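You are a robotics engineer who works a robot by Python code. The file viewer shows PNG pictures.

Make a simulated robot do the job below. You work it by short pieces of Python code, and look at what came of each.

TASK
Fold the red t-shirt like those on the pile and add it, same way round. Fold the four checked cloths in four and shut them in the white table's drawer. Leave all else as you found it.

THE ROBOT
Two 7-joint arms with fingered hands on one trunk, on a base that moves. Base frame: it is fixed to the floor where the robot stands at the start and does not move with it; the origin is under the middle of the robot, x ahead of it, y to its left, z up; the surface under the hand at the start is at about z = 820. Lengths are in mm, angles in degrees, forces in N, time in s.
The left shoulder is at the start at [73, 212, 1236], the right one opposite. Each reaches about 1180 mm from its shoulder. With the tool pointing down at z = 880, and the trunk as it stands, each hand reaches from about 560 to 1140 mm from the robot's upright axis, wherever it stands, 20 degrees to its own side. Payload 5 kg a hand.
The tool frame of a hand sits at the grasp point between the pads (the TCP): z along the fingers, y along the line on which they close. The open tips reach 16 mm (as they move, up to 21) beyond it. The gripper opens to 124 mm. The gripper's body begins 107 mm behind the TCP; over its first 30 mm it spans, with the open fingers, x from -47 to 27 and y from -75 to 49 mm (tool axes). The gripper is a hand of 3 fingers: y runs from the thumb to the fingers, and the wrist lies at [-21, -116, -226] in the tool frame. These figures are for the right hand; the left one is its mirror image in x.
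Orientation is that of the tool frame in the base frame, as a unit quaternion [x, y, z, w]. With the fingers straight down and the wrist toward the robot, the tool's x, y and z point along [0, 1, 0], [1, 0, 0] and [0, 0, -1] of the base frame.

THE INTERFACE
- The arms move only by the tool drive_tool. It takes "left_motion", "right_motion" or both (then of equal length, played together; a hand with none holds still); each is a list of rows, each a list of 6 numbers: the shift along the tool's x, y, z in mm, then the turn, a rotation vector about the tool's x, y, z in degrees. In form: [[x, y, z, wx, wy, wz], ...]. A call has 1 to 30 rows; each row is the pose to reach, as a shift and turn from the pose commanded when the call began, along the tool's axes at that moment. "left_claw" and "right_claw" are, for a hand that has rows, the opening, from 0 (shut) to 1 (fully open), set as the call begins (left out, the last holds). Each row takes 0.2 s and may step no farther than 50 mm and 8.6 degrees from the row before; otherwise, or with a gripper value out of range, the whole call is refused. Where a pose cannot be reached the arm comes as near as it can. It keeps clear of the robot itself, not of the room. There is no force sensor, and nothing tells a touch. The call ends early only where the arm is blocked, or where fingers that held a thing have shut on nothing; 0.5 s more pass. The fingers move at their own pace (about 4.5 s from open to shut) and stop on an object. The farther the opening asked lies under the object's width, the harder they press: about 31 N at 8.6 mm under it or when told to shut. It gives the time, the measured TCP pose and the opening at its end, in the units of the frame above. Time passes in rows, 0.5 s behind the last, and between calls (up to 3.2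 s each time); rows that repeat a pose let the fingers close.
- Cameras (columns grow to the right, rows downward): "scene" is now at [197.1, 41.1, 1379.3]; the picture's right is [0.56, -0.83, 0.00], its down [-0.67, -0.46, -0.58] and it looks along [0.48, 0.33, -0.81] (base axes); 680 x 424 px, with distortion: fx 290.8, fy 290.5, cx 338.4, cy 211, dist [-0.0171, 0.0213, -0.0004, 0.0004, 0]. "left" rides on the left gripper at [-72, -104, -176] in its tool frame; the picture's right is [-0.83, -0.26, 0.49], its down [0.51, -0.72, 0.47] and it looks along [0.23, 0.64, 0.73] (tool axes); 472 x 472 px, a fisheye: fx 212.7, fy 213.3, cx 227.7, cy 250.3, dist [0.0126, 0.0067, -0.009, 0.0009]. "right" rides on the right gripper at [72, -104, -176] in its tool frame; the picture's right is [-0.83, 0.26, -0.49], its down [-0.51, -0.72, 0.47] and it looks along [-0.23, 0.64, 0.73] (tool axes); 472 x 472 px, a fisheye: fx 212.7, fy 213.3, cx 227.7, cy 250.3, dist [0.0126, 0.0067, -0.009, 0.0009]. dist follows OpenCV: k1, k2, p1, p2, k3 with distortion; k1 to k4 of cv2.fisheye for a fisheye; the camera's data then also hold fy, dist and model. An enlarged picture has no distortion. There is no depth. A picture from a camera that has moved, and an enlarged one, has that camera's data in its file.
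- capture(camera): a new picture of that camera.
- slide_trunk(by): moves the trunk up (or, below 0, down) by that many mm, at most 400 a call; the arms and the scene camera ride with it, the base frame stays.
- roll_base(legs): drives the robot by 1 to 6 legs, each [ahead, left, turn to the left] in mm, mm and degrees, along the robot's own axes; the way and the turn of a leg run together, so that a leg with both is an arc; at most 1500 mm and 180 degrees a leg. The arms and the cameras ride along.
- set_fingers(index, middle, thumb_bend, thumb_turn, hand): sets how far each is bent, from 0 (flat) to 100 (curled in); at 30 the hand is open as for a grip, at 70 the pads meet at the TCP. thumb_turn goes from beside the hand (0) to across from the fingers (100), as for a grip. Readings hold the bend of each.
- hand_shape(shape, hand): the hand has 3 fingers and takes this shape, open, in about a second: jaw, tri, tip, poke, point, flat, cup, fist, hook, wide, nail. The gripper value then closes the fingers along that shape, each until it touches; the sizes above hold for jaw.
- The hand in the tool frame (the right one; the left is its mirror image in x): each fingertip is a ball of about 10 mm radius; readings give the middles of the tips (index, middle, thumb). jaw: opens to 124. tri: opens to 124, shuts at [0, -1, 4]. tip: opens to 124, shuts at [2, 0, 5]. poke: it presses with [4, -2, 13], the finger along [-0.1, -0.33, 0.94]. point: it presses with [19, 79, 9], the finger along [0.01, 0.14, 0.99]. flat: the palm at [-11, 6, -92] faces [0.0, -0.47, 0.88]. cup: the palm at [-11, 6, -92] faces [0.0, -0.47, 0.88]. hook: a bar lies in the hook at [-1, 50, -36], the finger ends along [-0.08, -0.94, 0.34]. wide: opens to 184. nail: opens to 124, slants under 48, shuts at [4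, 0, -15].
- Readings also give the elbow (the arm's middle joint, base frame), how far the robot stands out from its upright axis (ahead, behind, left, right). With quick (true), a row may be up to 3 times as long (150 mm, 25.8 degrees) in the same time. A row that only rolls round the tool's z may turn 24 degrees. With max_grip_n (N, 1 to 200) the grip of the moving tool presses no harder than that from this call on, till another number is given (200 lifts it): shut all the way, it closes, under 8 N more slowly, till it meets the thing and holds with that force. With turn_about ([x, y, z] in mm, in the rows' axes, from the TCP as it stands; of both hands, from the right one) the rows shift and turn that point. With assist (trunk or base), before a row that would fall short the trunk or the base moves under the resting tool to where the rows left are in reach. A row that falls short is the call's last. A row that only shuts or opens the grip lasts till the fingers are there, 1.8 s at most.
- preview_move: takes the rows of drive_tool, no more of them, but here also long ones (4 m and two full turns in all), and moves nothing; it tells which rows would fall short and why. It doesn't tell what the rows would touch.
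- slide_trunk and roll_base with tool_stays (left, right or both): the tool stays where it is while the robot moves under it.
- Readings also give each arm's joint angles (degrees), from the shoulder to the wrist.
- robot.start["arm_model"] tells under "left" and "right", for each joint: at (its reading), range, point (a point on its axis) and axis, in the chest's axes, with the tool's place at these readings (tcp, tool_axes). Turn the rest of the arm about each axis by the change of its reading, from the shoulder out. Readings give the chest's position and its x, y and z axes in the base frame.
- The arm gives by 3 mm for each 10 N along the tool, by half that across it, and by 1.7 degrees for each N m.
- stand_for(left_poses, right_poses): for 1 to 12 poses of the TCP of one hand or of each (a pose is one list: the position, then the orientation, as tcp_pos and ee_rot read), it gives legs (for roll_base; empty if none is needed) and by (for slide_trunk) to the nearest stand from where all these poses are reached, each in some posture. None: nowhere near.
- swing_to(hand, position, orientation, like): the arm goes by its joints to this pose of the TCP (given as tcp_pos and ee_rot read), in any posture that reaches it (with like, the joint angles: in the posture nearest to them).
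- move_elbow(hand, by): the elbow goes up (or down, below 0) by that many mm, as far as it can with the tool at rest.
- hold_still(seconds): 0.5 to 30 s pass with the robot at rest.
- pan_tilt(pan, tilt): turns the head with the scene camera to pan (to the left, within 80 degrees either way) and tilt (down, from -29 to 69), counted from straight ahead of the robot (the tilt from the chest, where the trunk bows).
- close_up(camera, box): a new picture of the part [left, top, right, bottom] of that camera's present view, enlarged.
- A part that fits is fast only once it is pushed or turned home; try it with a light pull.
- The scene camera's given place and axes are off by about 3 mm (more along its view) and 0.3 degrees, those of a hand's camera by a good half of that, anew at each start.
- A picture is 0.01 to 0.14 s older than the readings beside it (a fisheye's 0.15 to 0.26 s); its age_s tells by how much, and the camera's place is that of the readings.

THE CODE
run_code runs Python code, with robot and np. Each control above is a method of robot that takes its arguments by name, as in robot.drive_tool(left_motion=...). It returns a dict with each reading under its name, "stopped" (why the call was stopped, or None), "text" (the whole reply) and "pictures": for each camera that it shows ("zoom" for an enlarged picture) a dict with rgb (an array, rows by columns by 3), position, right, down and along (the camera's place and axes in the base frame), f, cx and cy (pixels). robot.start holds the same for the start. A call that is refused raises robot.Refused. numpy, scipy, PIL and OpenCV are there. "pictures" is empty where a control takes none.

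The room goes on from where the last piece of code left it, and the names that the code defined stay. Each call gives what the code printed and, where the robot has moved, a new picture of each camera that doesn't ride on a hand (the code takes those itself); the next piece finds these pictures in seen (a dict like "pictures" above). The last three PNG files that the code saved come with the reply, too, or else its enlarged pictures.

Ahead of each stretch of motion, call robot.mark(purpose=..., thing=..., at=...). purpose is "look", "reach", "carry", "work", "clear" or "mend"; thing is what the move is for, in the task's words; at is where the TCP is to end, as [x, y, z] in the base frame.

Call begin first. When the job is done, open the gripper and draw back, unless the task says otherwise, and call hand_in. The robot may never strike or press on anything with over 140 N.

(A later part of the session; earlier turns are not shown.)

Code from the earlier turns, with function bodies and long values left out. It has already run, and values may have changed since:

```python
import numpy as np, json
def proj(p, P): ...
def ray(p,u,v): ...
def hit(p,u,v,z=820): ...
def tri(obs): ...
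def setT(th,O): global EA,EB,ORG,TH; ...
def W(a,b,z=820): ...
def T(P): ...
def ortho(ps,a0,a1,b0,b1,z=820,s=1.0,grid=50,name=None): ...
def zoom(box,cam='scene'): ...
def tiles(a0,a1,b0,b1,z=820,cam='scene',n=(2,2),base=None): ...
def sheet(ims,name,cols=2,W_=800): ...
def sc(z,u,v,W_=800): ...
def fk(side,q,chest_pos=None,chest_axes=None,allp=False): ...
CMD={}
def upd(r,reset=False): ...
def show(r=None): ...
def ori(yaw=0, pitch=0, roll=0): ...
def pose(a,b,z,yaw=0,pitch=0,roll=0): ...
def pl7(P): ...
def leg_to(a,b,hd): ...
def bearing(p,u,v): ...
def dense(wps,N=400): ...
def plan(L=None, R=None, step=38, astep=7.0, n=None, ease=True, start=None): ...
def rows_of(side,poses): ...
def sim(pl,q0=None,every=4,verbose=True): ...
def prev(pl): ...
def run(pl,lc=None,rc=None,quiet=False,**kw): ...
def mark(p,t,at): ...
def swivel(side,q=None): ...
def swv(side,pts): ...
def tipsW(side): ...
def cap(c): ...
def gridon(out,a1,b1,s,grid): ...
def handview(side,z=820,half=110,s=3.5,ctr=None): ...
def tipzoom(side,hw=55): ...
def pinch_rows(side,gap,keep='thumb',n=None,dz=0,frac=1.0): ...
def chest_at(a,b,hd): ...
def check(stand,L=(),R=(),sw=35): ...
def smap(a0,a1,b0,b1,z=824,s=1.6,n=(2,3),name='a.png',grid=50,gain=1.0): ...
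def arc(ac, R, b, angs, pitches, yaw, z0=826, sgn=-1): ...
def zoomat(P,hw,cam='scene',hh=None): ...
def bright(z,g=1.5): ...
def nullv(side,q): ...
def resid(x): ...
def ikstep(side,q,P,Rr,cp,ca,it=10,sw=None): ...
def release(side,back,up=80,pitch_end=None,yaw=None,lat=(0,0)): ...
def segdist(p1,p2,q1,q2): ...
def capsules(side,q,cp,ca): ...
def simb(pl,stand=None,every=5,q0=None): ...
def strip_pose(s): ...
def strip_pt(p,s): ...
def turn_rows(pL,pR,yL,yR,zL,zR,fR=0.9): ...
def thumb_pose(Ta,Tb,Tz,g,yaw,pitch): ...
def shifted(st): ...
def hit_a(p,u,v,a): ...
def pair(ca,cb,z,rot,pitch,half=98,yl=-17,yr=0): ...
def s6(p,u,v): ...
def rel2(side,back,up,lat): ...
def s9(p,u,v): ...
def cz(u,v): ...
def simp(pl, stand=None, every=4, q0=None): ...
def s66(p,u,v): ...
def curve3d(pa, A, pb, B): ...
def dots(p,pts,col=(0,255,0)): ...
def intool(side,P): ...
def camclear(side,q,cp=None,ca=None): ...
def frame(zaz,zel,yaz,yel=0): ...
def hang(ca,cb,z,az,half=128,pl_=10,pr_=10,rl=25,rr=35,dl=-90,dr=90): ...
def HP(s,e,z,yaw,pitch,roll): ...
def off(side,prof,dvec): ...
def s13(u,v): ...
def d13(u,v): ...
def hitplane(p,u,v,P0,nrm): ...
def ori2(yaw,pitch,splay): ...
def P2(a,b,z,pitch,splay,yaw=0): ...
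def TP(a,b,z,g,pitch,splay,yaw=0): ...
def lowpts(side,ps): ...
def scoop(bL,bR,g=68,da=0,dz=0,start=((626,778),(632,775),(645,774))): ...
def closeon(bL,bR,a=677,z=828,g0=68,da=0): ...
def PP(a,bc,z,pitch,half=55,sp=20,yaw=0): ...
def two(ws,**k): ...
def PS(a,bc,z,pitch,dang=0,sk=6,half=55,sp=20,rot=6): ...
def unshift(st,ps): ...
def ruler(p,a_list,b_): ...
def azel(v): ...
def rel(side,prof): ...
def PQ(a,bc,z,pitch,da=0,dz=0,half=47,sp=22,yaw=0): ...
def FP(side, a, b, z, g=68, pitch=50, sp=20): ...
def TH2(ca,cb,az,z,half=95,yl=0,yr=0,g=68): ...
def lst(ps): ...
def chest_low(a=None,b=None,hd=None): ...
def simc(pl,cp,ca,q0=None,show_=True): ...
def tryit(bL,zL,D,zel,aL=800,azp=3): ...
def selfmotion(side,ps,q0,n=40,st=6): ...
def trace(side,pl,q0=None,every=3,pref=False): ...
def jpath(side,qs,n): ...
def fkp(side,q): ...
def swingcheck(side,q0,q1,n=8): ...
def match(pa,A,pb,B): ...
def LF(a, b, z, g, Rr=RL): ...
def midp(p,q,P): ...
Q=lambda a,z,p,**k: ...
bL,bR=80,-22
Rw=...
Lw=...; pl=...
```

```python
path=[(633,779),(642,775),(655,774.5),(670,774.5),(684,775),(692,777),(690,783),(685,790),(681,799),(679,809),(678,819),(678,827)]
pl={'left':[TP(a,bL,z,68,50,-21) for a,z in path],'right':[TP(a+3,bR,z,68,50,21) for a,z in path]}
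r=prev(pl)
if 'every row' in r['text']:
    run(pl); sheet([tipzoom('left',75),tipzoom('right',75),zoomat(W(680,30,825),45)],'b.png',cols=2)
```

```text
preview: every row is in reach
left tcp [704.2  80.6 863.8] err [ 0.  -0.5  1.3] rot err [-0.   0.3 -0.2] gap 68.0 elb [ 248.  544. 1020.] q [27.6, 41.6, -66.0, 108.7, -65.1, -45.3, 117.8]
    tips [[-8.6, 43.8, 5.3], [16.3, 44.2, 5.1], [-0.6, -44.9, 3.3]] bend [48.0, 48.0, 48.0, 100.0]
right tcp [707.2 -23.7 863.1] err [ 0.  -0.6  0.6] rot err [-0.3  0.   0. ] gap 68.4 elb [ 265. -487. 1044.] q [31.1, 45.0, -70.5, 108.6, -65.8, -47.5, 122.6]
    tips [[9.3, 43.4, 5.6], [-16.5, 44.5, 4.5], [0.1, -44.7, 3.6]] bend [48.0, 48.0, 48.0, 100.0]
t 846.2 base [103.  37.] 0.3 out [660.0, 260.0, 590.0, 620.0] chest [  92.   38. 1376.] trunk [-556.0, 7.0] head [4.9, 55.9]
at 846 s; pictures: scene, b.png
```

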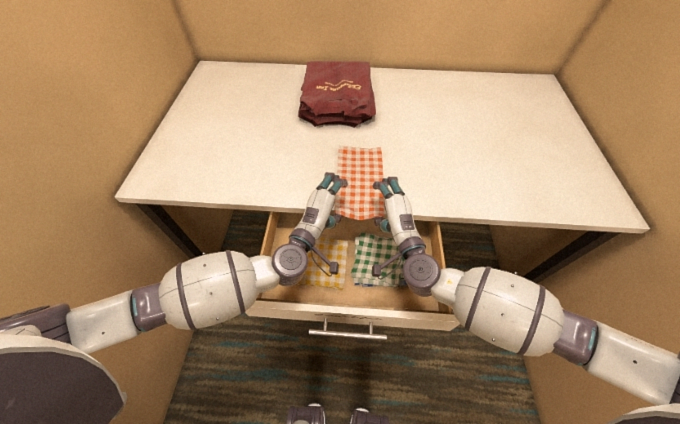

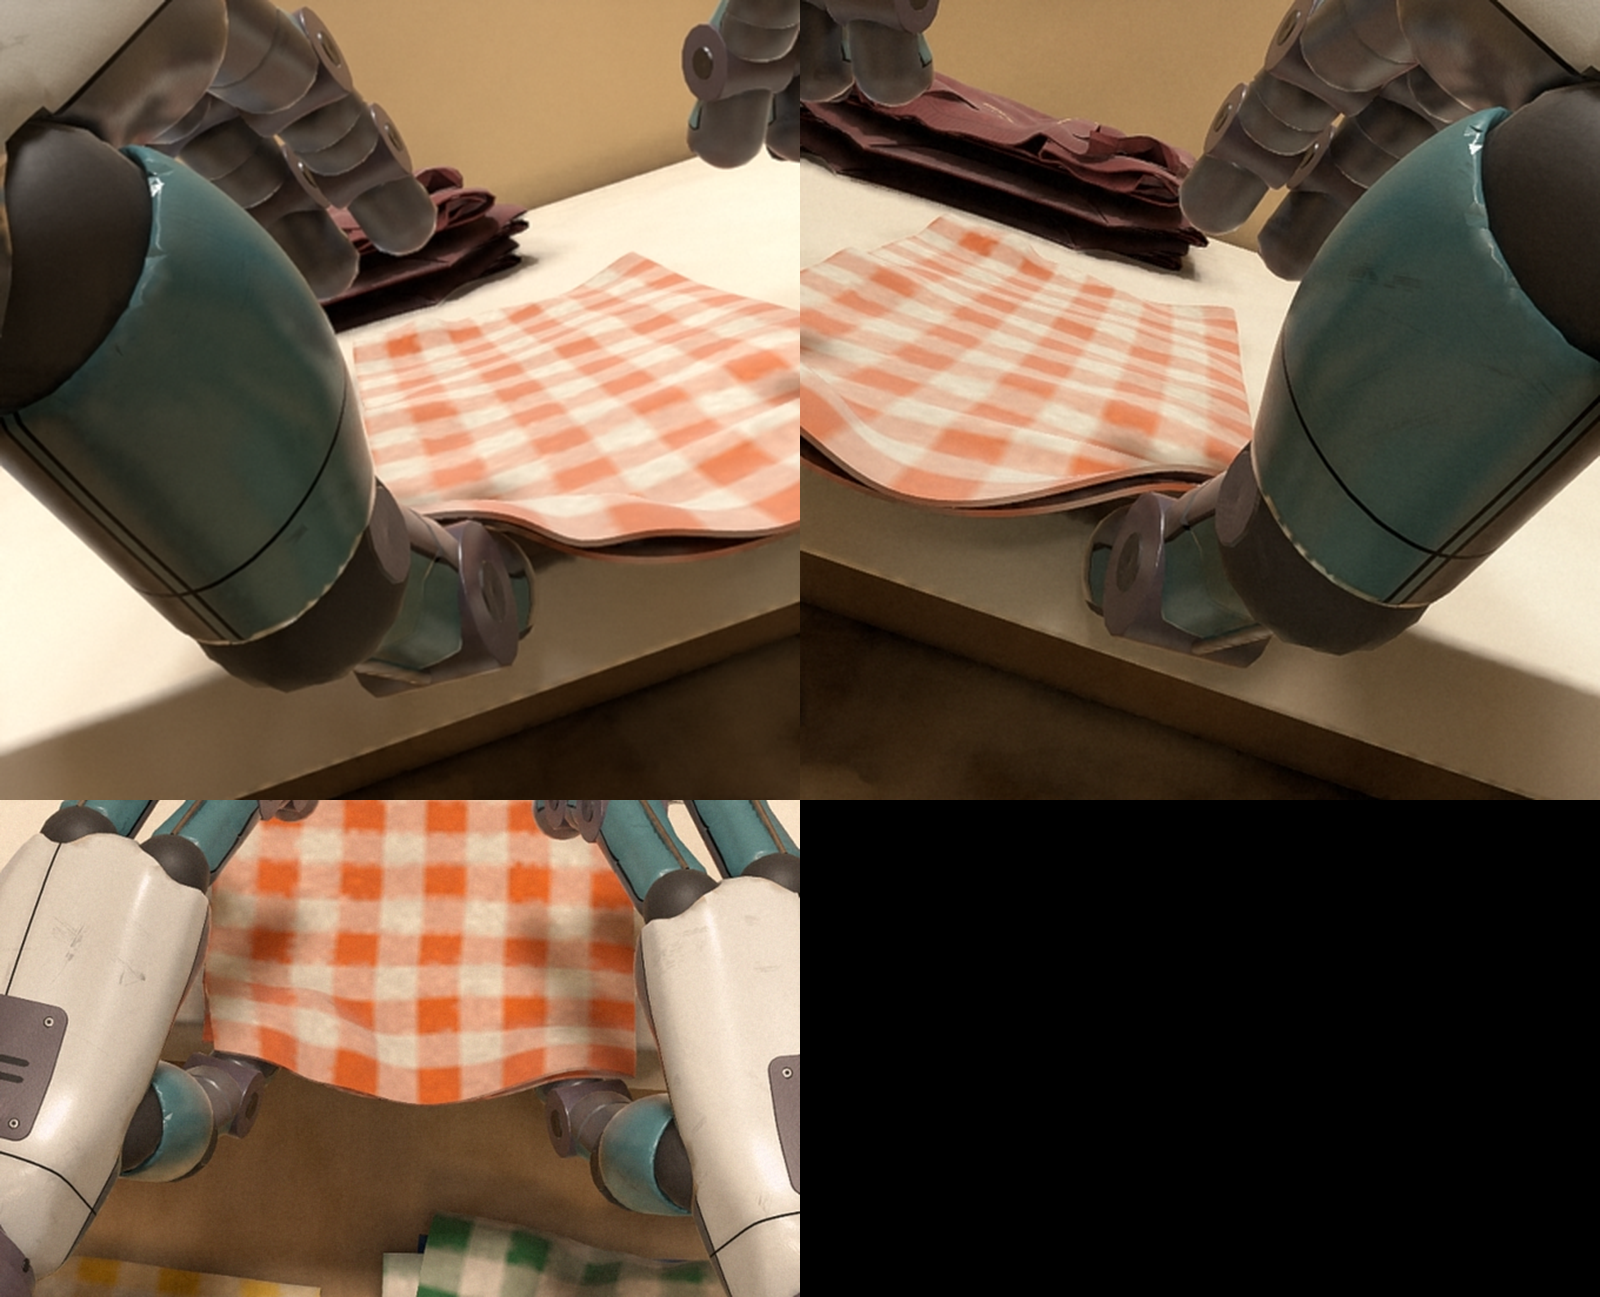

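```python
cl={'left':[],'right':[]}
for i in range(1,16):
    g_=max(4,68-5.4*i); f=min(1,i/8)
    cl['left'].append(TP(678+6*f,bL,827+2*f,g_,50-4*min(1,i/12),-21)); cl['right'].append(TP(681+5*f,bR,827+2*f,g_,50-4*min(1,i/12),21))
r=prev(cl)
if 'every row' in r['text']:
    run(cl,lc=0,rc=0); sheet([tipzoom('left',60),tipzoom('right',60),zoomat(W(690,30,835),45)],'b.png',cols=2)
```

```text
preview: every row is in reach
left tcp [689.7  80.3 841.2] err [-0.6 -0.8  1.6] rot err [-0.1  0.   0.1] gap 0.0 elb [ 241.  545. 1018.] q [26.5, 41.8, -66.2, 108.7, -61.9, -44.5, 116.4]
    tips [[-7.0, 8.5, 5.7], [16.8, 1.6, 4.9], [0.8, -10.1, 3.6]] bend [69.0, 71.0, 70.0, 100.0]
right tcp [691.  -23.5 840.1] err [-1.3 -0.4  0.5] rot err [-0.  0.  0.] gap 0.0 elb [ 257. -489. 1041.] q [29.9, 45.2, -70.7, 109.0, -62.0, -46.8, 120.8]
    tips [[9.8, 5.2, 5.4], [-9.8, 3.9, 6.1], [0.9, -8.5, 3.5]] bend [70.0, 70.0, 70.0, 100.0]
t 849.8 base [103.  37.] 0.3 out [620.0, 260.0, 600.0, 620.0] chest [  92.   38. 1376.] trunk [-556.0, 7.0] head [4.9, 55.9]
at 850 s; pictures: scene, b.png
```

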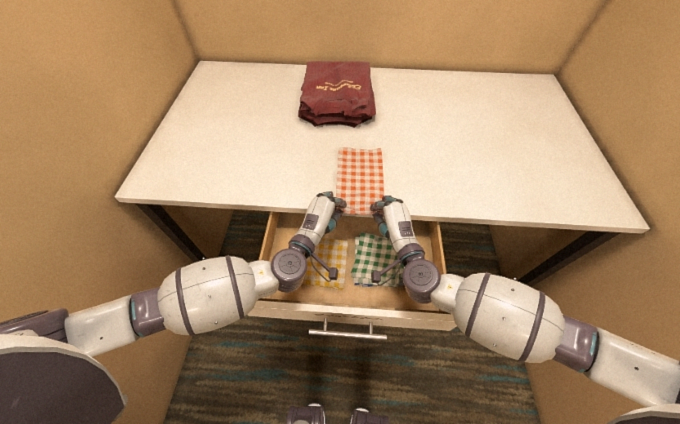

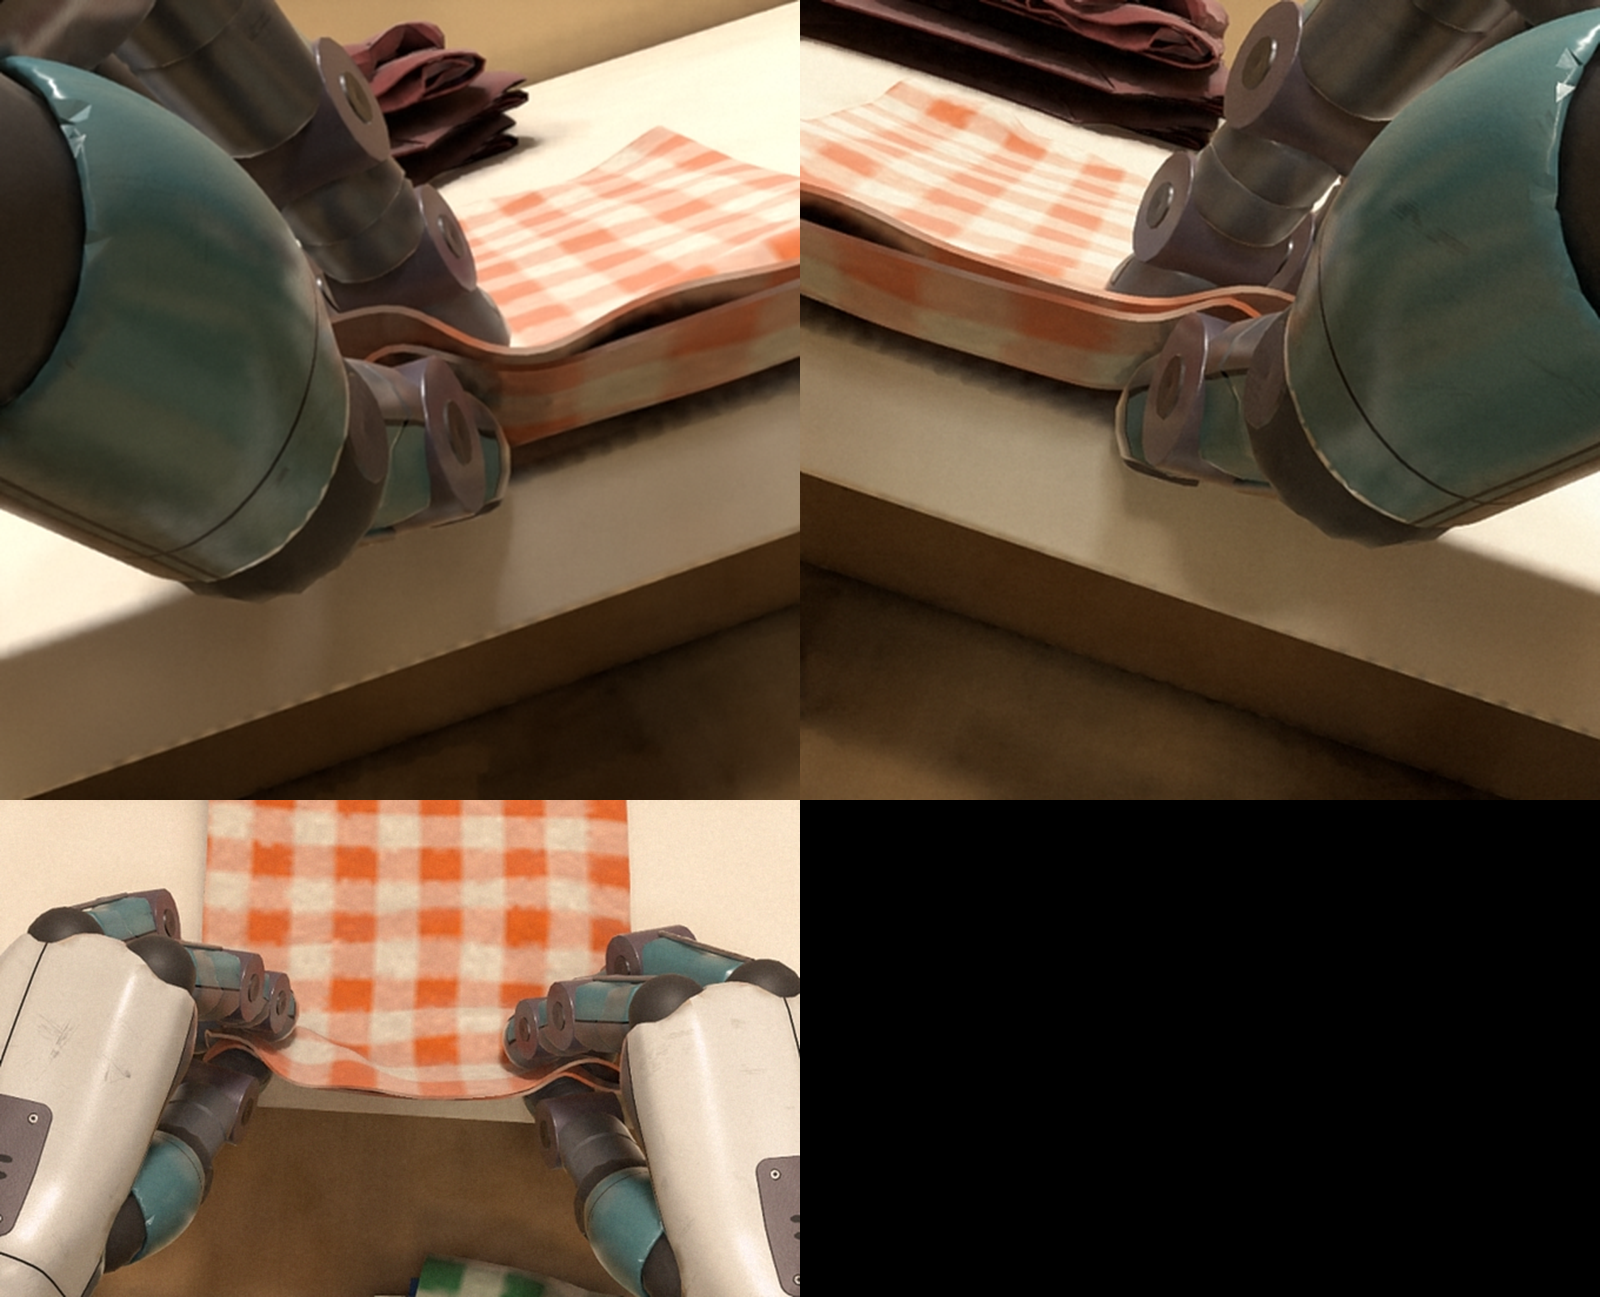

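```python
Q=lambda a,bc,z,p,**k: PQ(a,bc,z,p,half=53,sp=21,**k)
pl=two([Q(702,29,900,44),Q(722,35,1020,38),Q(722,50,1140,33)],step=28)
trace('left',pl,every=6); trace('right',pl,every=6); r=prev(pl)
if 'every row' in r['text']:
    mark('carry','orange checked cloth',Q(545,130,760,21)[0]); run(pl)
```

```text
0 [692.  81. 848.] elb [ 243.  547. 1021.] [ 27.  42. -66. 109. -60. -45. 115.] e 0.0 cam (106, 0)
   6 [712.  84. 949.] elb [ 284.  574. 1065.] [ 36.  46. -66. 120. -37. -49. 100.] e 0.0 cam (106, 0)
   12 [ 722.   96. 1095.] elb [ 342.  603. 1146.] [ 51.  51. -64. 132.  -5. -59.  87.] e 0.0 cam (106, 0)
   16 [ 722.  103. 1140.] elb [ 356.  611. 1173.] [ 56.  52. -62. 134.   4. -62.  85.] e 0.0 cam (106, 0)
   0 [694. -23. 848.] elb [ 260. -490. 1044.] [ 30.  46. -71. 110. -60. -47. 120.] e 0.0 cam (106, 0)
   6 [712. -23. 949.] elb [ 294. -515. 1089.] [ 39.  50. -70. 121. -38. -49. 105.] e 0.0 cam (106, 0)
   12 [ 722.  -10. 1095.] elb [ 358. -525. 1159.] [ 55.  51. -68. 132.  -6. -60.  90.] e 0.0 cam (106, 0)
   16 [ 722.   -3. 1140.] elb [ 381. -521. 1179.] [ 60.  51. -66. 134.   3. -65.  87.] e 0.0 cam (106, 0)
preview: every row is in reach
left tcp [ 721.7  102.6 1141.5] err [-0.3 -0.4  1.5] rot err [ 0.   0.2 -0.1] gap 0.0 elb [ 358.  610. 1174.] q [56.8, 52.3, -62.2, 134.5, 4.3, -62.6, 84.7]
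    tips [[-9.9, 7.2, 6.4], [18.0, 0.3, 4.2], [-1.2, -10.2, 3.6]] bend [69.0, 72.0, 70.0, 100.0]
right tcp [ 721.4   -3.4 1139.8] err [-0.6 -0.4 -0.2] rot err [-0.2 -0.3 -0.2] gap 0.0 elb [ 381. -521. 1179.] q [60.0, 50.6, -66.5, 134.3, 2.4, -65.0, 87.1]
    tips [[7.4, 6.8, 5.4], [-16.1, 3.4, 5.5], [-0.8, -9.6, 4.9]] bend [69.0, 71.0, 70.0, 100.0]
t 854.0 base [103.  37.] 0.3 out [660.0, 260.0, 660.0, 650.0] chest [  93.   38. 1376.] trunk [-556.0, 7.0] head [4.9, 55.9]
at 854 s; pictures: scene
```

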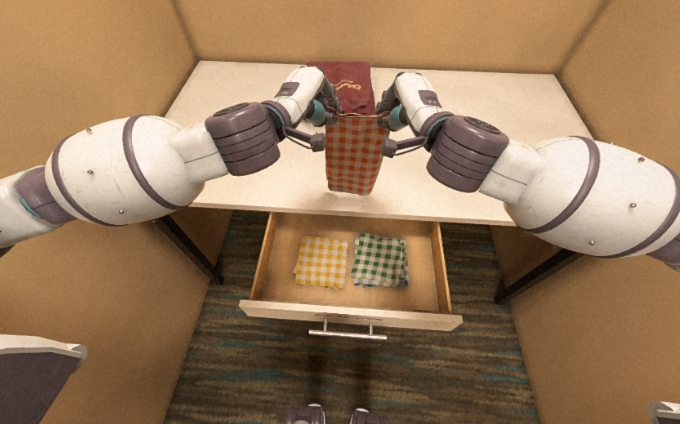

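```python
sheet([zoomat(W(722,50,1000),90),cap('left'),cap('right')],'b.png',cols=2)
stand=(-20,45,0)
sh=W(-123,8,0); st={k:(CMD[k][0]+sh,CMD[k][1]) for k in CMD}
ws=[Q(545,105,1092,34),Q(492,128,1022,34),Q(481,130,992,32),Q(520,130,973,28),Q(570,130,931,22),Q(640,130,858,13),Q(625,130,844,14),Q(598,130,808,16),Q(579,130,768,19),Q(566,130,742,21)]
pl=two(ws,start=st,step=25); simp(pl,stand=stand); simb(pl,stand=stand,every=0); print(lowpts('left',ws[-1][0]),lowpts('right',ws[-1][1]))
```

```text
left plain: elbow end [ 119.  596. 1057.] b range 596.0 683.0 z min 1057.0 q [ 28.  49. -63. 104. -25. -32. 102.] e 0.0
right plain: elbow end [ 198. -406. 1014.] b range -510.0 -406.0 z min 1014.0 q [ 38.  34. -76. 101. -25. -47. 103.] e 0.0
arms apart 30 max ik err 0.0 b range -451 618
{'wrist': array([385., 284., 890.]), 'cam': array([401., 179., 882.]), 'body': array([468., 231., 808.])} {'wrist': array([385., -24., 890.]), 'cam': array([401.,  81., 882.]), 'body': array([468.,  29., 808.])}
at 855 s; pictures: b.png
```

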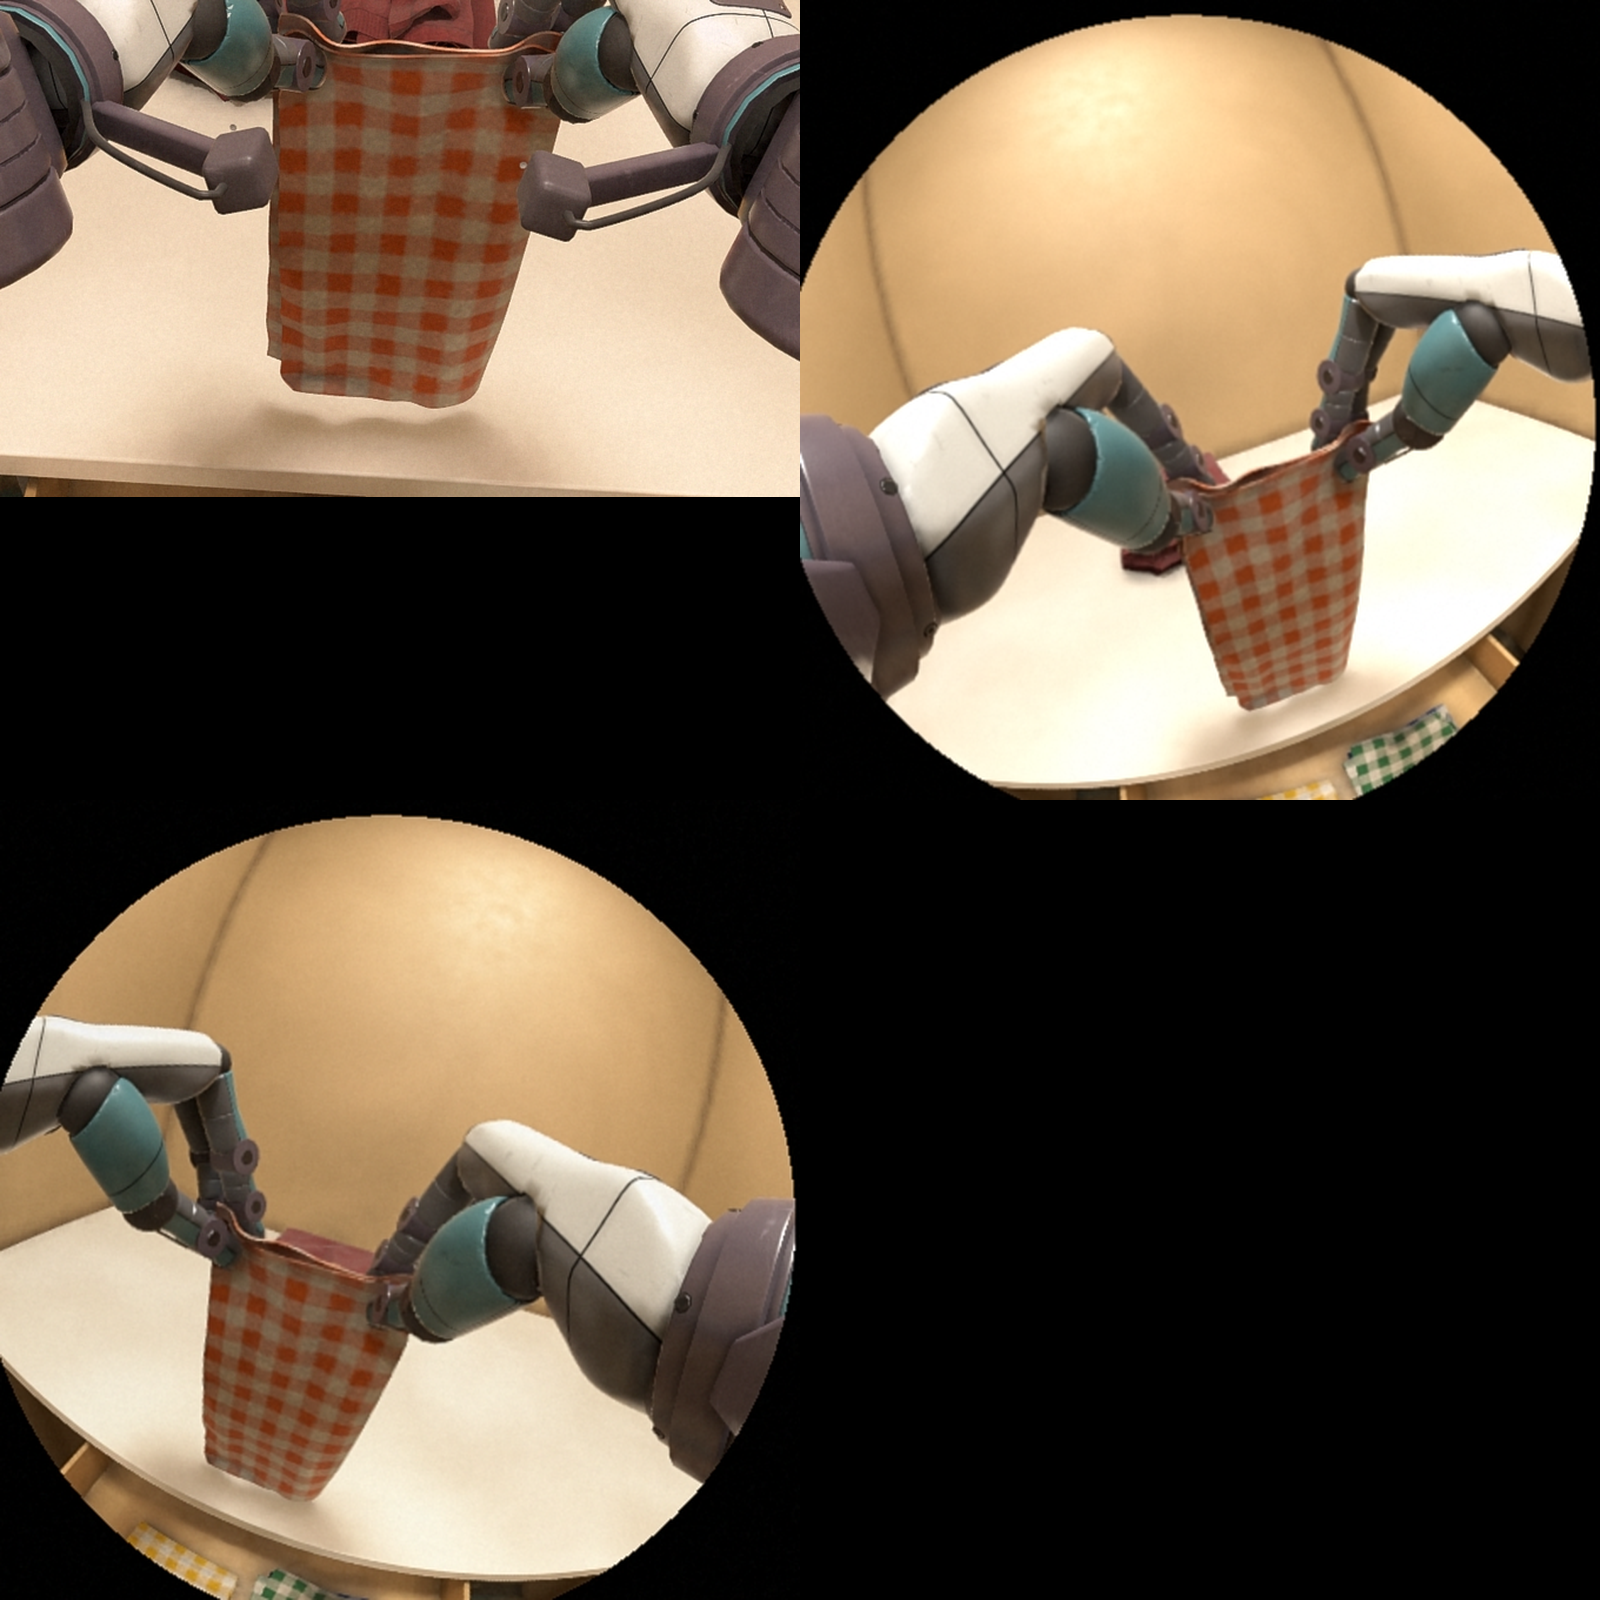

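```python
for stand in ((-20,10,0),(-50,10,0),(-50,-10,0),(-70,20,0)):
    sh=W(stand[0]-103,stand[1]-37,0); st={k:(CMD[k][0]+sh,CMD[k][1]) for k in CMD}
    pl=two(ws[1:],start=st,step=25); print(stand); simp(pl,stand=stand)
p=cap('scene')
ps=smap(400,720,-250,330,z=715,s=2.2,n=(1,3),name='a.png',grid=20)
```

```text
(-20, 10, 0)
left plain: elbow end [ 106.  577. 1070.] b range 577.0 666.0 z min 1070.0 q [ 26.  51. -61. 103. -26. -29. 103.] e 0.0
right plain: elbow end [ 212. -415. 1006.] b range -543.0 -415.0 z min 1006.0 q [ 39.  31. -78. 100. -25. -50. 103.] e 0.0
(-50, 10, 0)
left plain: elbow end [  91.  566. 1064.] b range 566.0 660.0 z min 1064.0 q [ 29.  49. -61. 100. -22. -27. 100.] e 0.0
right plain: elbow end [ 193. -405. 1007.] b range -543.0 -405.0 z min 1007.0 q [ 40.  29. -77.  96. -23. -47. 101.] e 0.0
(-50, -10, 0)
left plain: elbow end [  84.  554. 1070.] b range 554.0 649.0 z min 1070.0 q [ 28.  51. -59. 100. -22. -25. 100.] e 0.0
right plain: elbow end [ 200. -410. 1004.] b range -562.0 -410.0 z min 1004.0 q [ 41.  27. -77.  95. -23. -48. 101.] e 0.0
(-70, 20, 0)
left plain: elbow end [  86.  564. 1058.] b range 564.0 660.0 z min 1058.0 q [ 31.  47. -61.  98. -19. -27.  97.] e 0.0
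right plain: elbow end [ 177. -396. 1010.] b range -533.0 -396.0 z min 1010.0 q [ 41.  30. -75.  94. -22. -45. 100.] e 0.0
at 856 s; pictures: a.png
```

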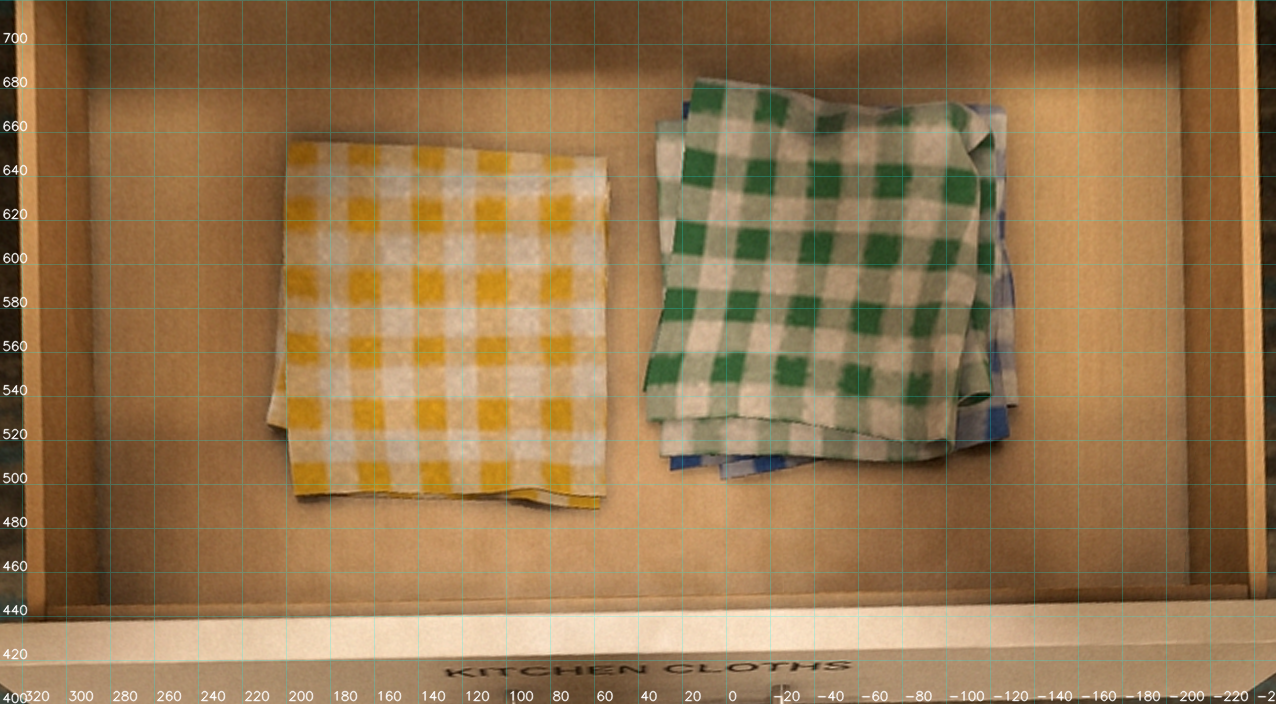

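```python
r=upd(robot.roll_base(legs=[leg_to(-35,0,0)]),True); show(r)
print([azel(CMD['left'][1].apply(v)) for v in np.eye(3)])
```

```text
left tcp [ 586.1   61.6 1141.1] err [0. 0. 0.] rot err [0. 0. 0.] gap 0.0 elb [ 224.  572. 1174.] q [56.7, 52.4, -62.1, 134.5, 4.3, -62.5, 84.8]
    tips [[-9.9, 7.2, 6.4], [18.0, 0.3, 4.2], [-1.2, -10.2, 3.6]] bend [69.0, 72.0, 70.0, 100.0]
right tcp [ 585.   -44.2 1139.6] err [0. 0. 0.] rot err [0. 0. 0.] gap 0.0 elb [ 241. -561. 1178.] q [59.8, 50.6, -66.3, 134.3, 2.4, -64.8, 87.5]
    tips [[7.4, 6.8, 5.4], [-14.0, 4.2, 6.0], [-0.8, -9.6, 4.9]] bend [69.0, 71.0, 70.0, 100.0]
t 858.0 base [-38.   1.] 0.1 out [660.0, 260.0, 660.0, 650.0] chest [ -43.    0. 1376.] trunk [-556.0, 7.0] head [4.9, 55.9]
[array([ 78., -17.]), array([-0., 33.]), array([-35., -52.])]
at 858 s; pictures: scene
```

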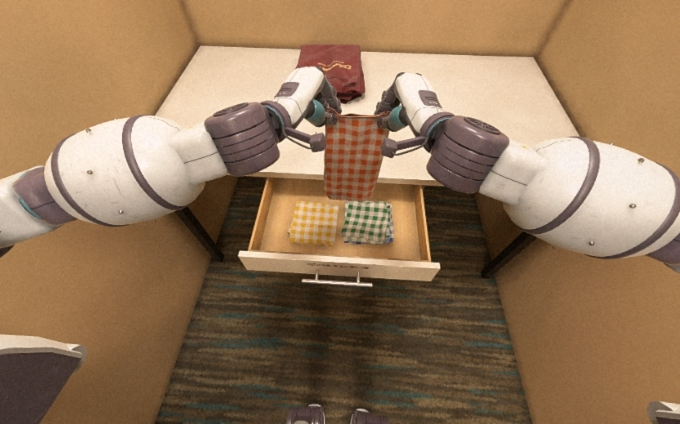

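```python
ps=smap(400,720,-250,330,z=715,s=2.2,n=(1,3),name='a.png',grid=20)
c=(T(CMD['left'][0])+T(CMD['right'][0]))/2; B=W(c[0]+15,c[1],865)
zs=zoomat(B,36); zl=zoomat(B,36,'left'); zr=zoomat(B,36,'right'); sheet([zl,zr,zs],'b.png',cols=2); print(c)
```

```text
[ 585.57185382    8.729634   1140.35      ]
at 860 s; pictures: a.png, b.png
```

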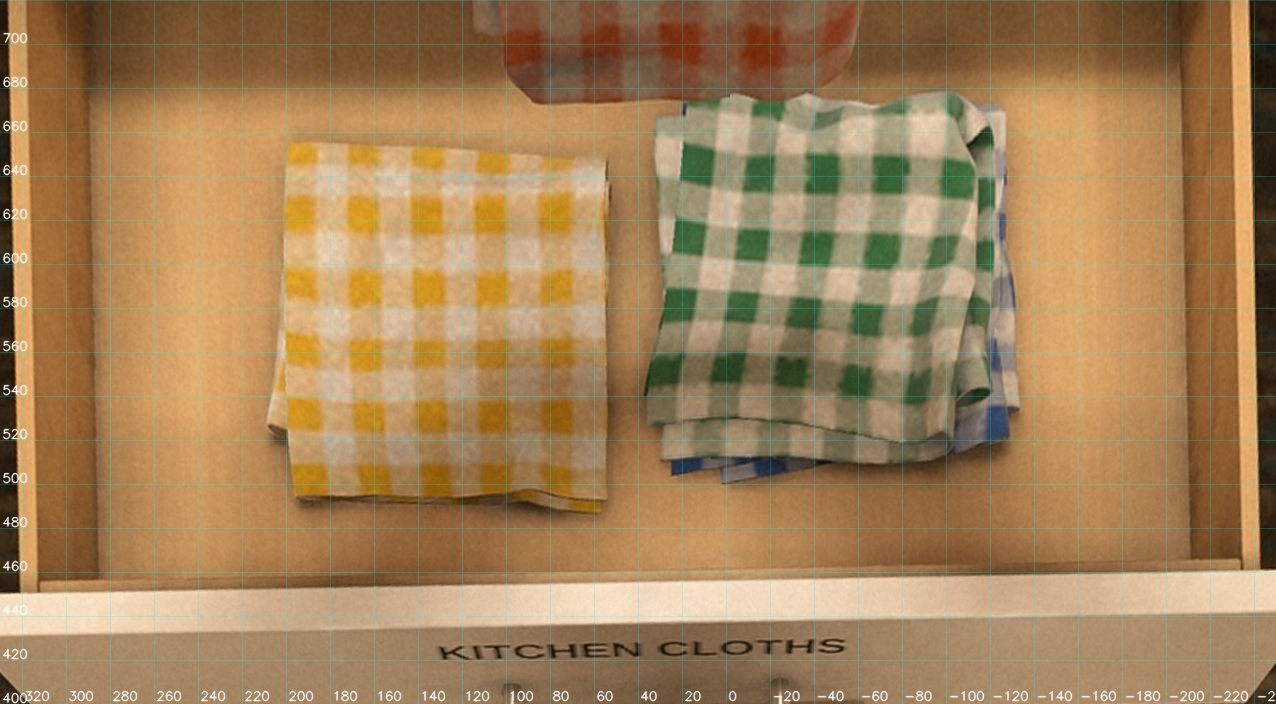

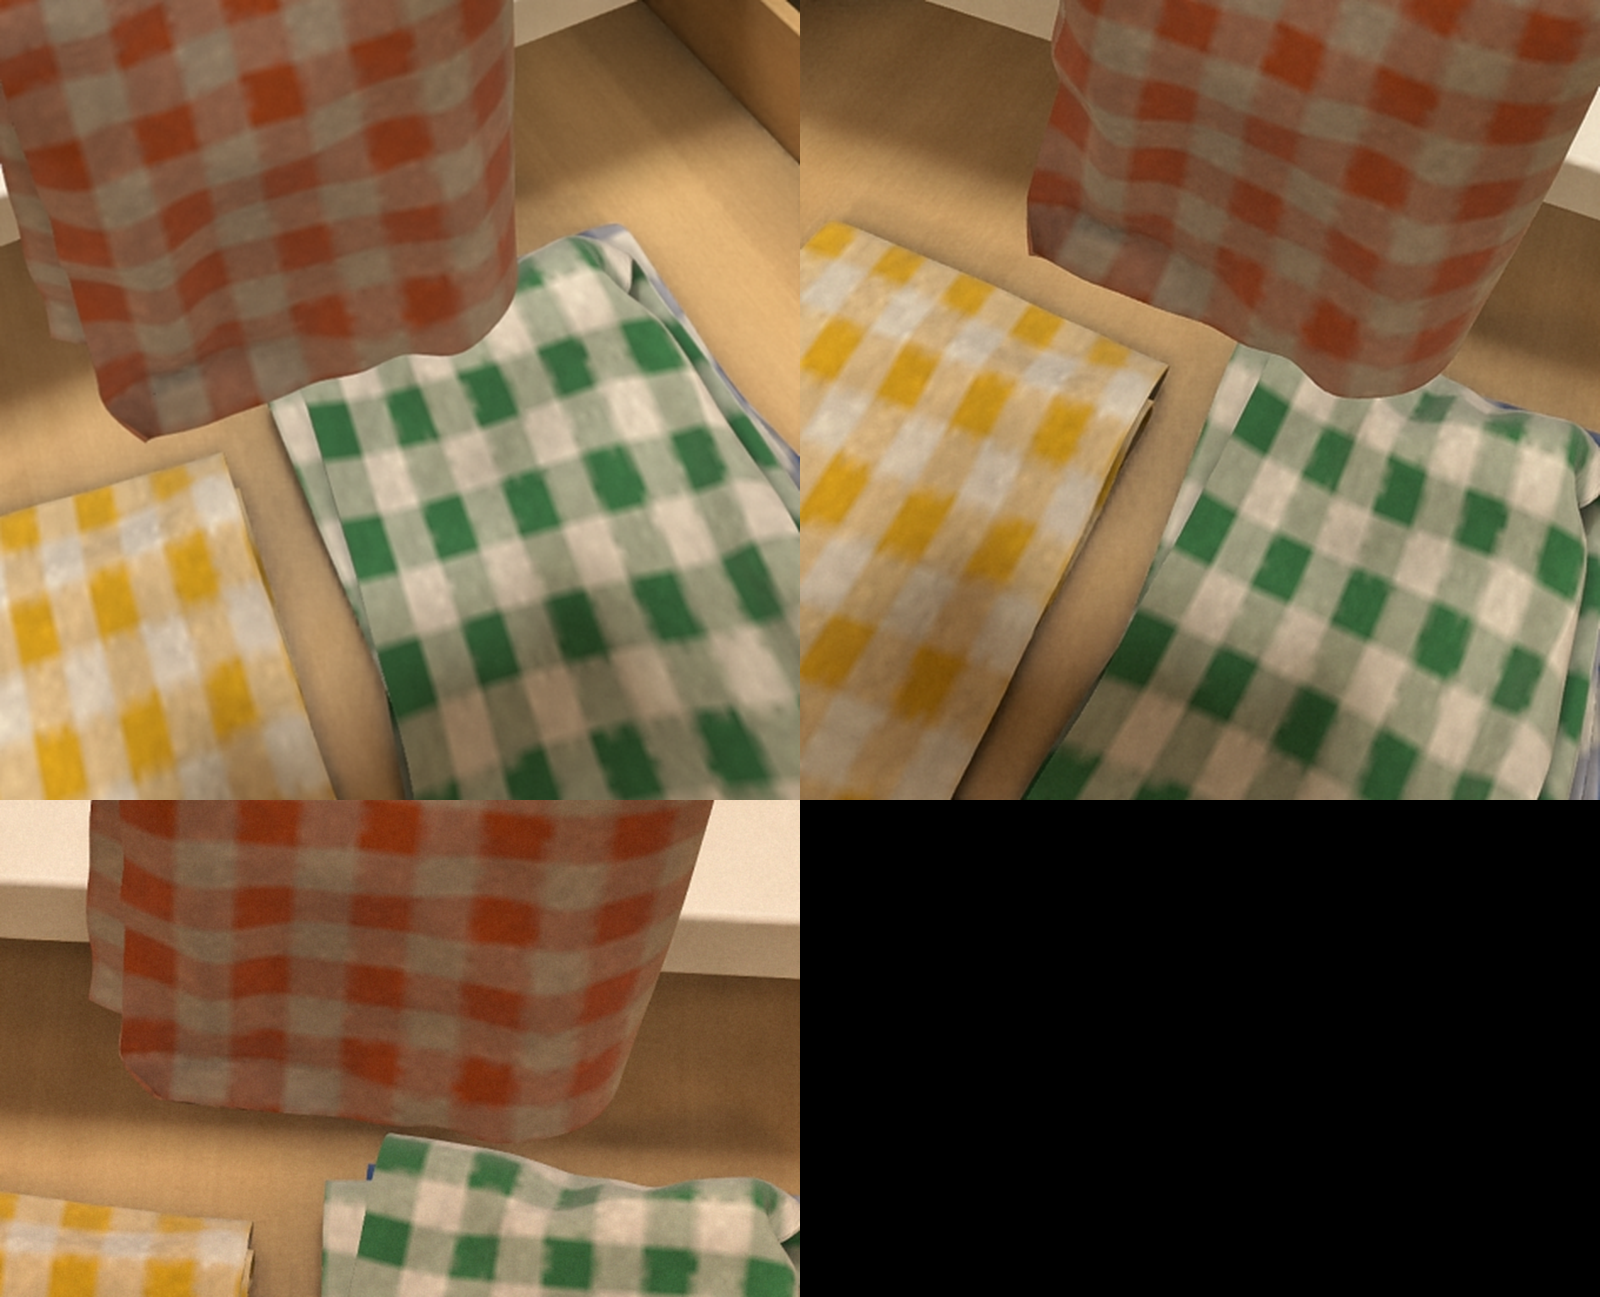

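```python
X,e=tri([sc(zl,147,441),sc(zr,229,255),sc(zs,160,299)]); print(T(X).round(),np.round(e,1))
X,e=tri([sc(zl,100,400),sc(zs,120,255)]); print(T(X).round(),np.round(e,1))
X,e=tri([sc(zl,52,335),sc(zs,90,200)]); print('back layer corner',T(X).round(),np.round(e,1))
X,e=tri([sc(zl,455,355),sc(zr,540,395),sc(zs,515,342)]); print(T(X).round(),np.round(e,1))
X,e=tri([sc(zr,645,375),sc(zs,612,298)]); print(T(X).round(),np.round(e,1))
for cam,(u,v) in ((zl,(222,452)),(zr,(367,369))): print('yellow far right',T(hit(*sc(cam,u,v),z=715)).round())
X,e=tri([sc(zl,222,452),sc(zr,367,369),sc(zs,252,421)]); print(T(X).round(),np.round(e,1))
```

```text
[591.  75. 859.] [2.5 6.3 5.5]
[614.  86. 839.] [2. 2.]
back layer corner [640.  97. 830.] [2.5 2.5]
[599. -20. 835.] [1.9 4.3 2.4]
[622. -47. 824.] [0.8 0.8]
yellow far right [654.  52. 715.]
yellow far right [655.  54. 715.]
[659.  54. 704.] [2.3 1.8 2. ]
at 860 s; pictures: none, as the robot has not moved
```

```python
pl=two([Q(520,95,1095,34),Q(480,124,1026,34)],step=16)
trace('left',pl,every=5); trace('right',pl,every=9); r=prev(pl)
if 'every row' in r['text']: run(pl)
```

```text
0 [ 583.   66. 1140.] elb [ 220.  576. 1175.] [ 56.  53. -62. 135.   4. -62.  85.] e 0.0 cam (106, 0)
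   5 [ 558.  104. 1128.] elb [ 175.  610. 1192.] [ 52.  60. -61. 138.   1. -58.  88.] e 0.0 cam (106, 0)
   10 [ 516.  152. 1091.] elb [ 107.  647. 1218.] [ 44.  69. -61. 141.  -9. -52.  96.] e 0.0 cam (106, 0)
   15 [ 488.  173. 1043.] elb [  72.  658. 1225.] [ 36.  72. -61. 140. -21. -48. 103.] e 0.0 cam (106, 0)
   18 [ 480.  177. 1026.] elb [  65.  659. 1223.] [ 33.  73. -62. 140. -24. -47. 106.] e 0.0 cam (106, 0)
   0 [ 582.  -40. 1139.] elb [ 244. -557. 1175.] [ 60.  50. -67. 135.   2. -66.  87.] e 0.0 cam (106, 0)
   9 [ 524.   38. 1099.] elb [ 265. -494. 1113.] [ 55.  40. -72. 137. -10. -76.  88.] e 0.0 cam (106, 0)
   18 [ 480.   71. 1026.] elb [ 238. -467. 1062.] [ 48.  36. -79. 135. -23. -76.  91.] e 0.0 cam (106, 0)
preview: every row is in reach
left tcp [ 479.5  176.6 1025.9] err [-0.5 -0.4 -0.1] rot err [0.1 0.1 0.3] gap 0.0 elb [  63.  659. 1221.] q [32.4, 72.5, -60.7, 139.6, -23.9, -47.0, 104.8]
    tips [[-9.9, 7.2, 6.4], [18.0, 0.3, 4.2], [-1.2, -10.2, 3.6]] bend [69.0, 72.0, 70.0, 100.0]
right tcp [ 479.3   70.5 1026. ] err [-0.7 -0.5  0. ] rot err [-0.1 -0.  -0.1] gap 0.0 elb [ 237. -467. 1061.] q [47.5, 36.3, -78.4, 134.7, -23.3, -76.4, 90.8]
    tips [[7.4, 6.8, 5.4], [-14.0, 4.2, 6.0], [-0.8, -9.6, 4.9]] bend [69.0, 71.0, 70.0, 100.0]
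t 865.2 base [-38.   1.] 0.1 out [550.0, 260.0, 740.0, 550.0] chest [ -43.    0. 1376.] trunk [-556.0, 7.0] head [4.9, 55.9]
at 865 s; pictures: scene
```

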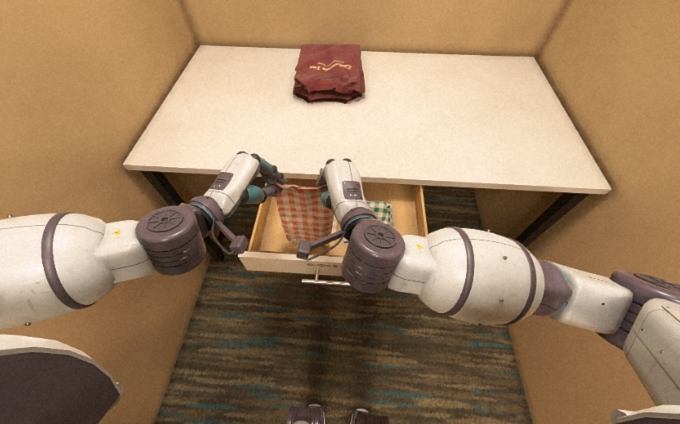

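```python
B=W(495,128,735)
zs=zoomat(B,36); zl=zoomat(B,40,'left'); zr=zoomat(B,40,'right'); sheet([zl,zr,zs],'b.png',cols=2)
```

```text
at 865 s; pictures: b.png
```

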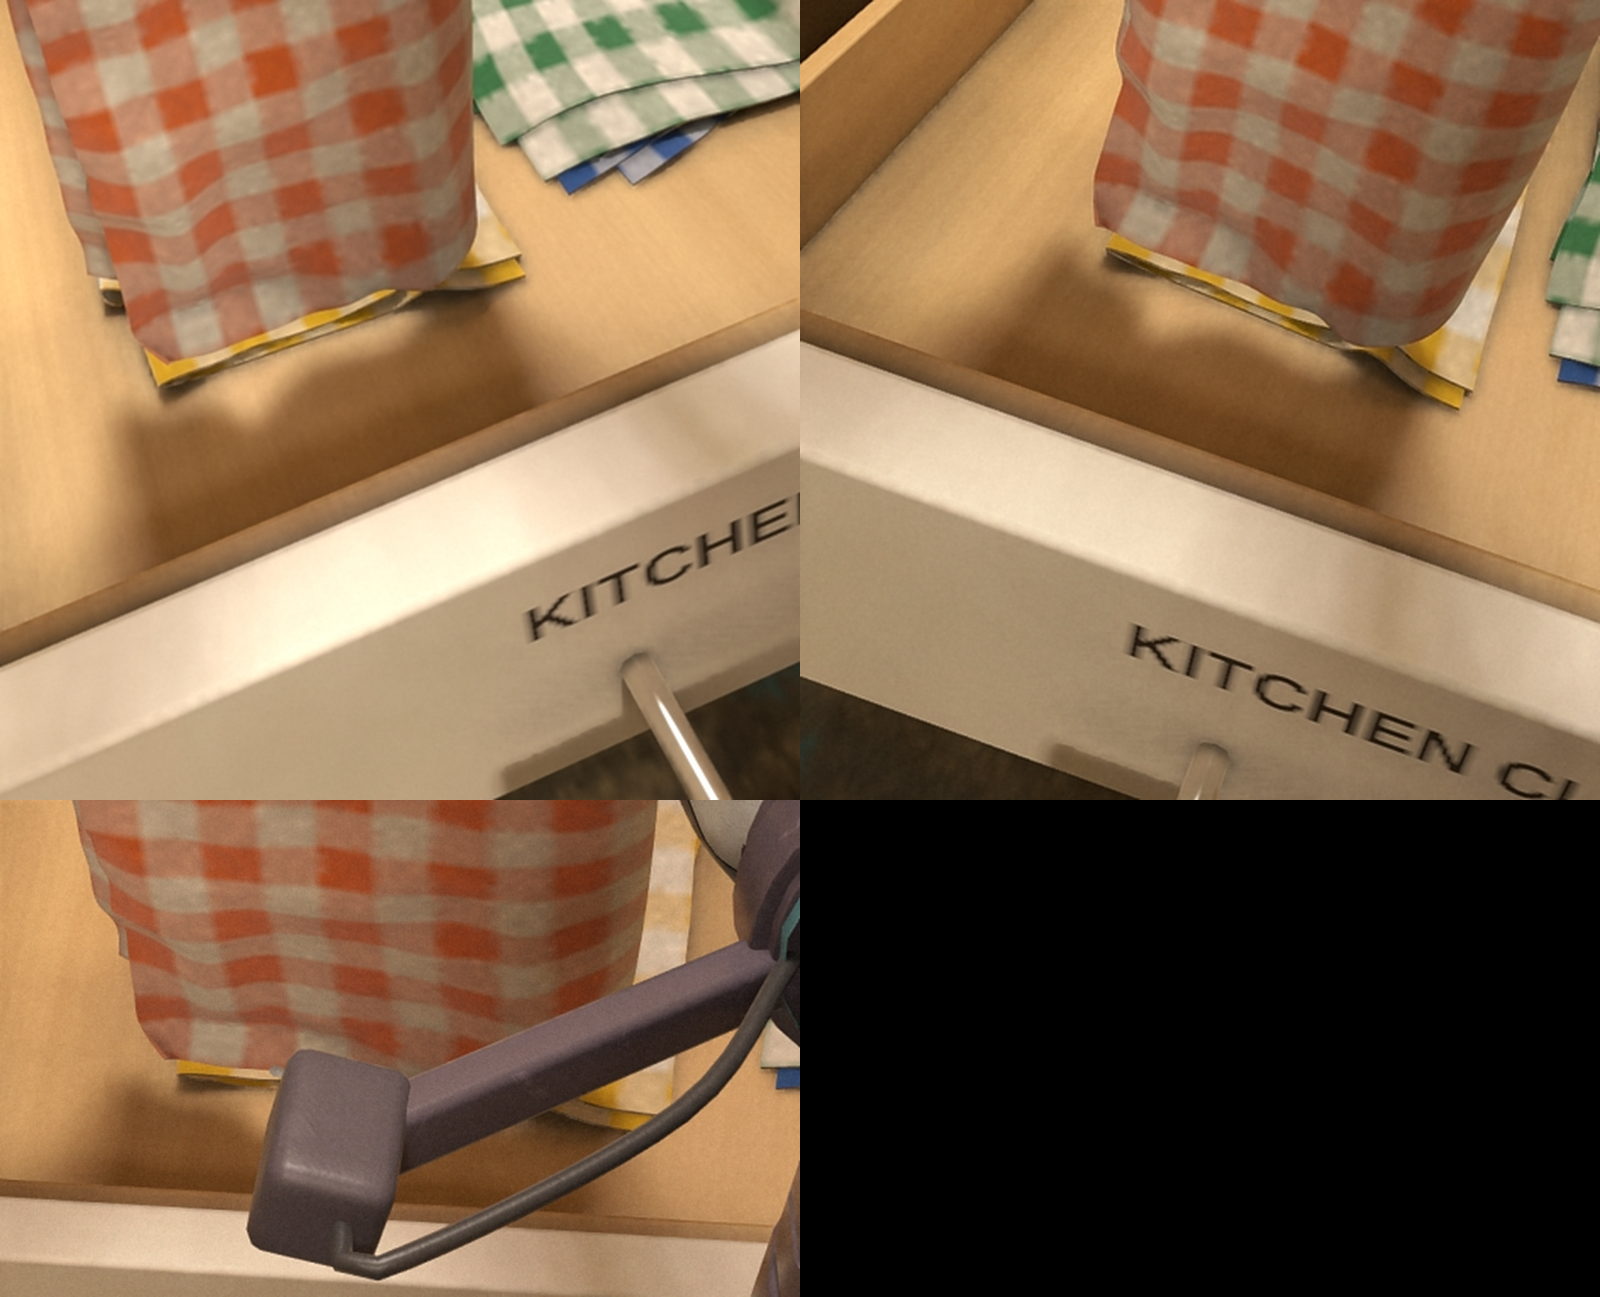

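```python
X,e=tri([sc(zl,170,365),sc(zr,303,227),sc(zs,168,260)]); print('front near-left',T(X).round(),np.round(e,1))
X,e=tri([sc(zl,130,335),sc(zs,140,228)]); print('left',T(X).round(),np.round(e,1))
X,e=tri([sc(zl,88,274),sc(zs,120,155)]); print('back layer corner',T(X).round(),np.round(e,1))
X,e=tri([sc(zl,420,291),sc(zr,560,343)]); print('bump',T(X).round(),np.round(e,1))
X,e=tri([sc(zl,474,245),sc(zr,645,325)]); print('right',T(X).round(),np.round(e,1))
for nm,a_,b_ in (('yellow NL',(160,385),(310,248)),('yellow NR',(522,256),(673,392))):
    X,e=tri([sc(zl,*a_),sc(zr,*b_)]); print(nm,T(X).round(),np.round(e,1))
```

```text
front near-left [477. 187. 764.] [0.1 3.5 3.6]
left [481. 196. 772.] [2.4 2.4]
back layer corner [498. 204. 778.] [1.4 1.4]
bump [496.  96. 721.] [2. 2.]
right [506.  70. 721.] [5. 5.]
yellow NL [499. 194. 717.] [1.5 1.5]
yellow NR [506.  52. 700.] [1.8 1.8]
at 865 s; pictures: none, as the robot has not moved
```

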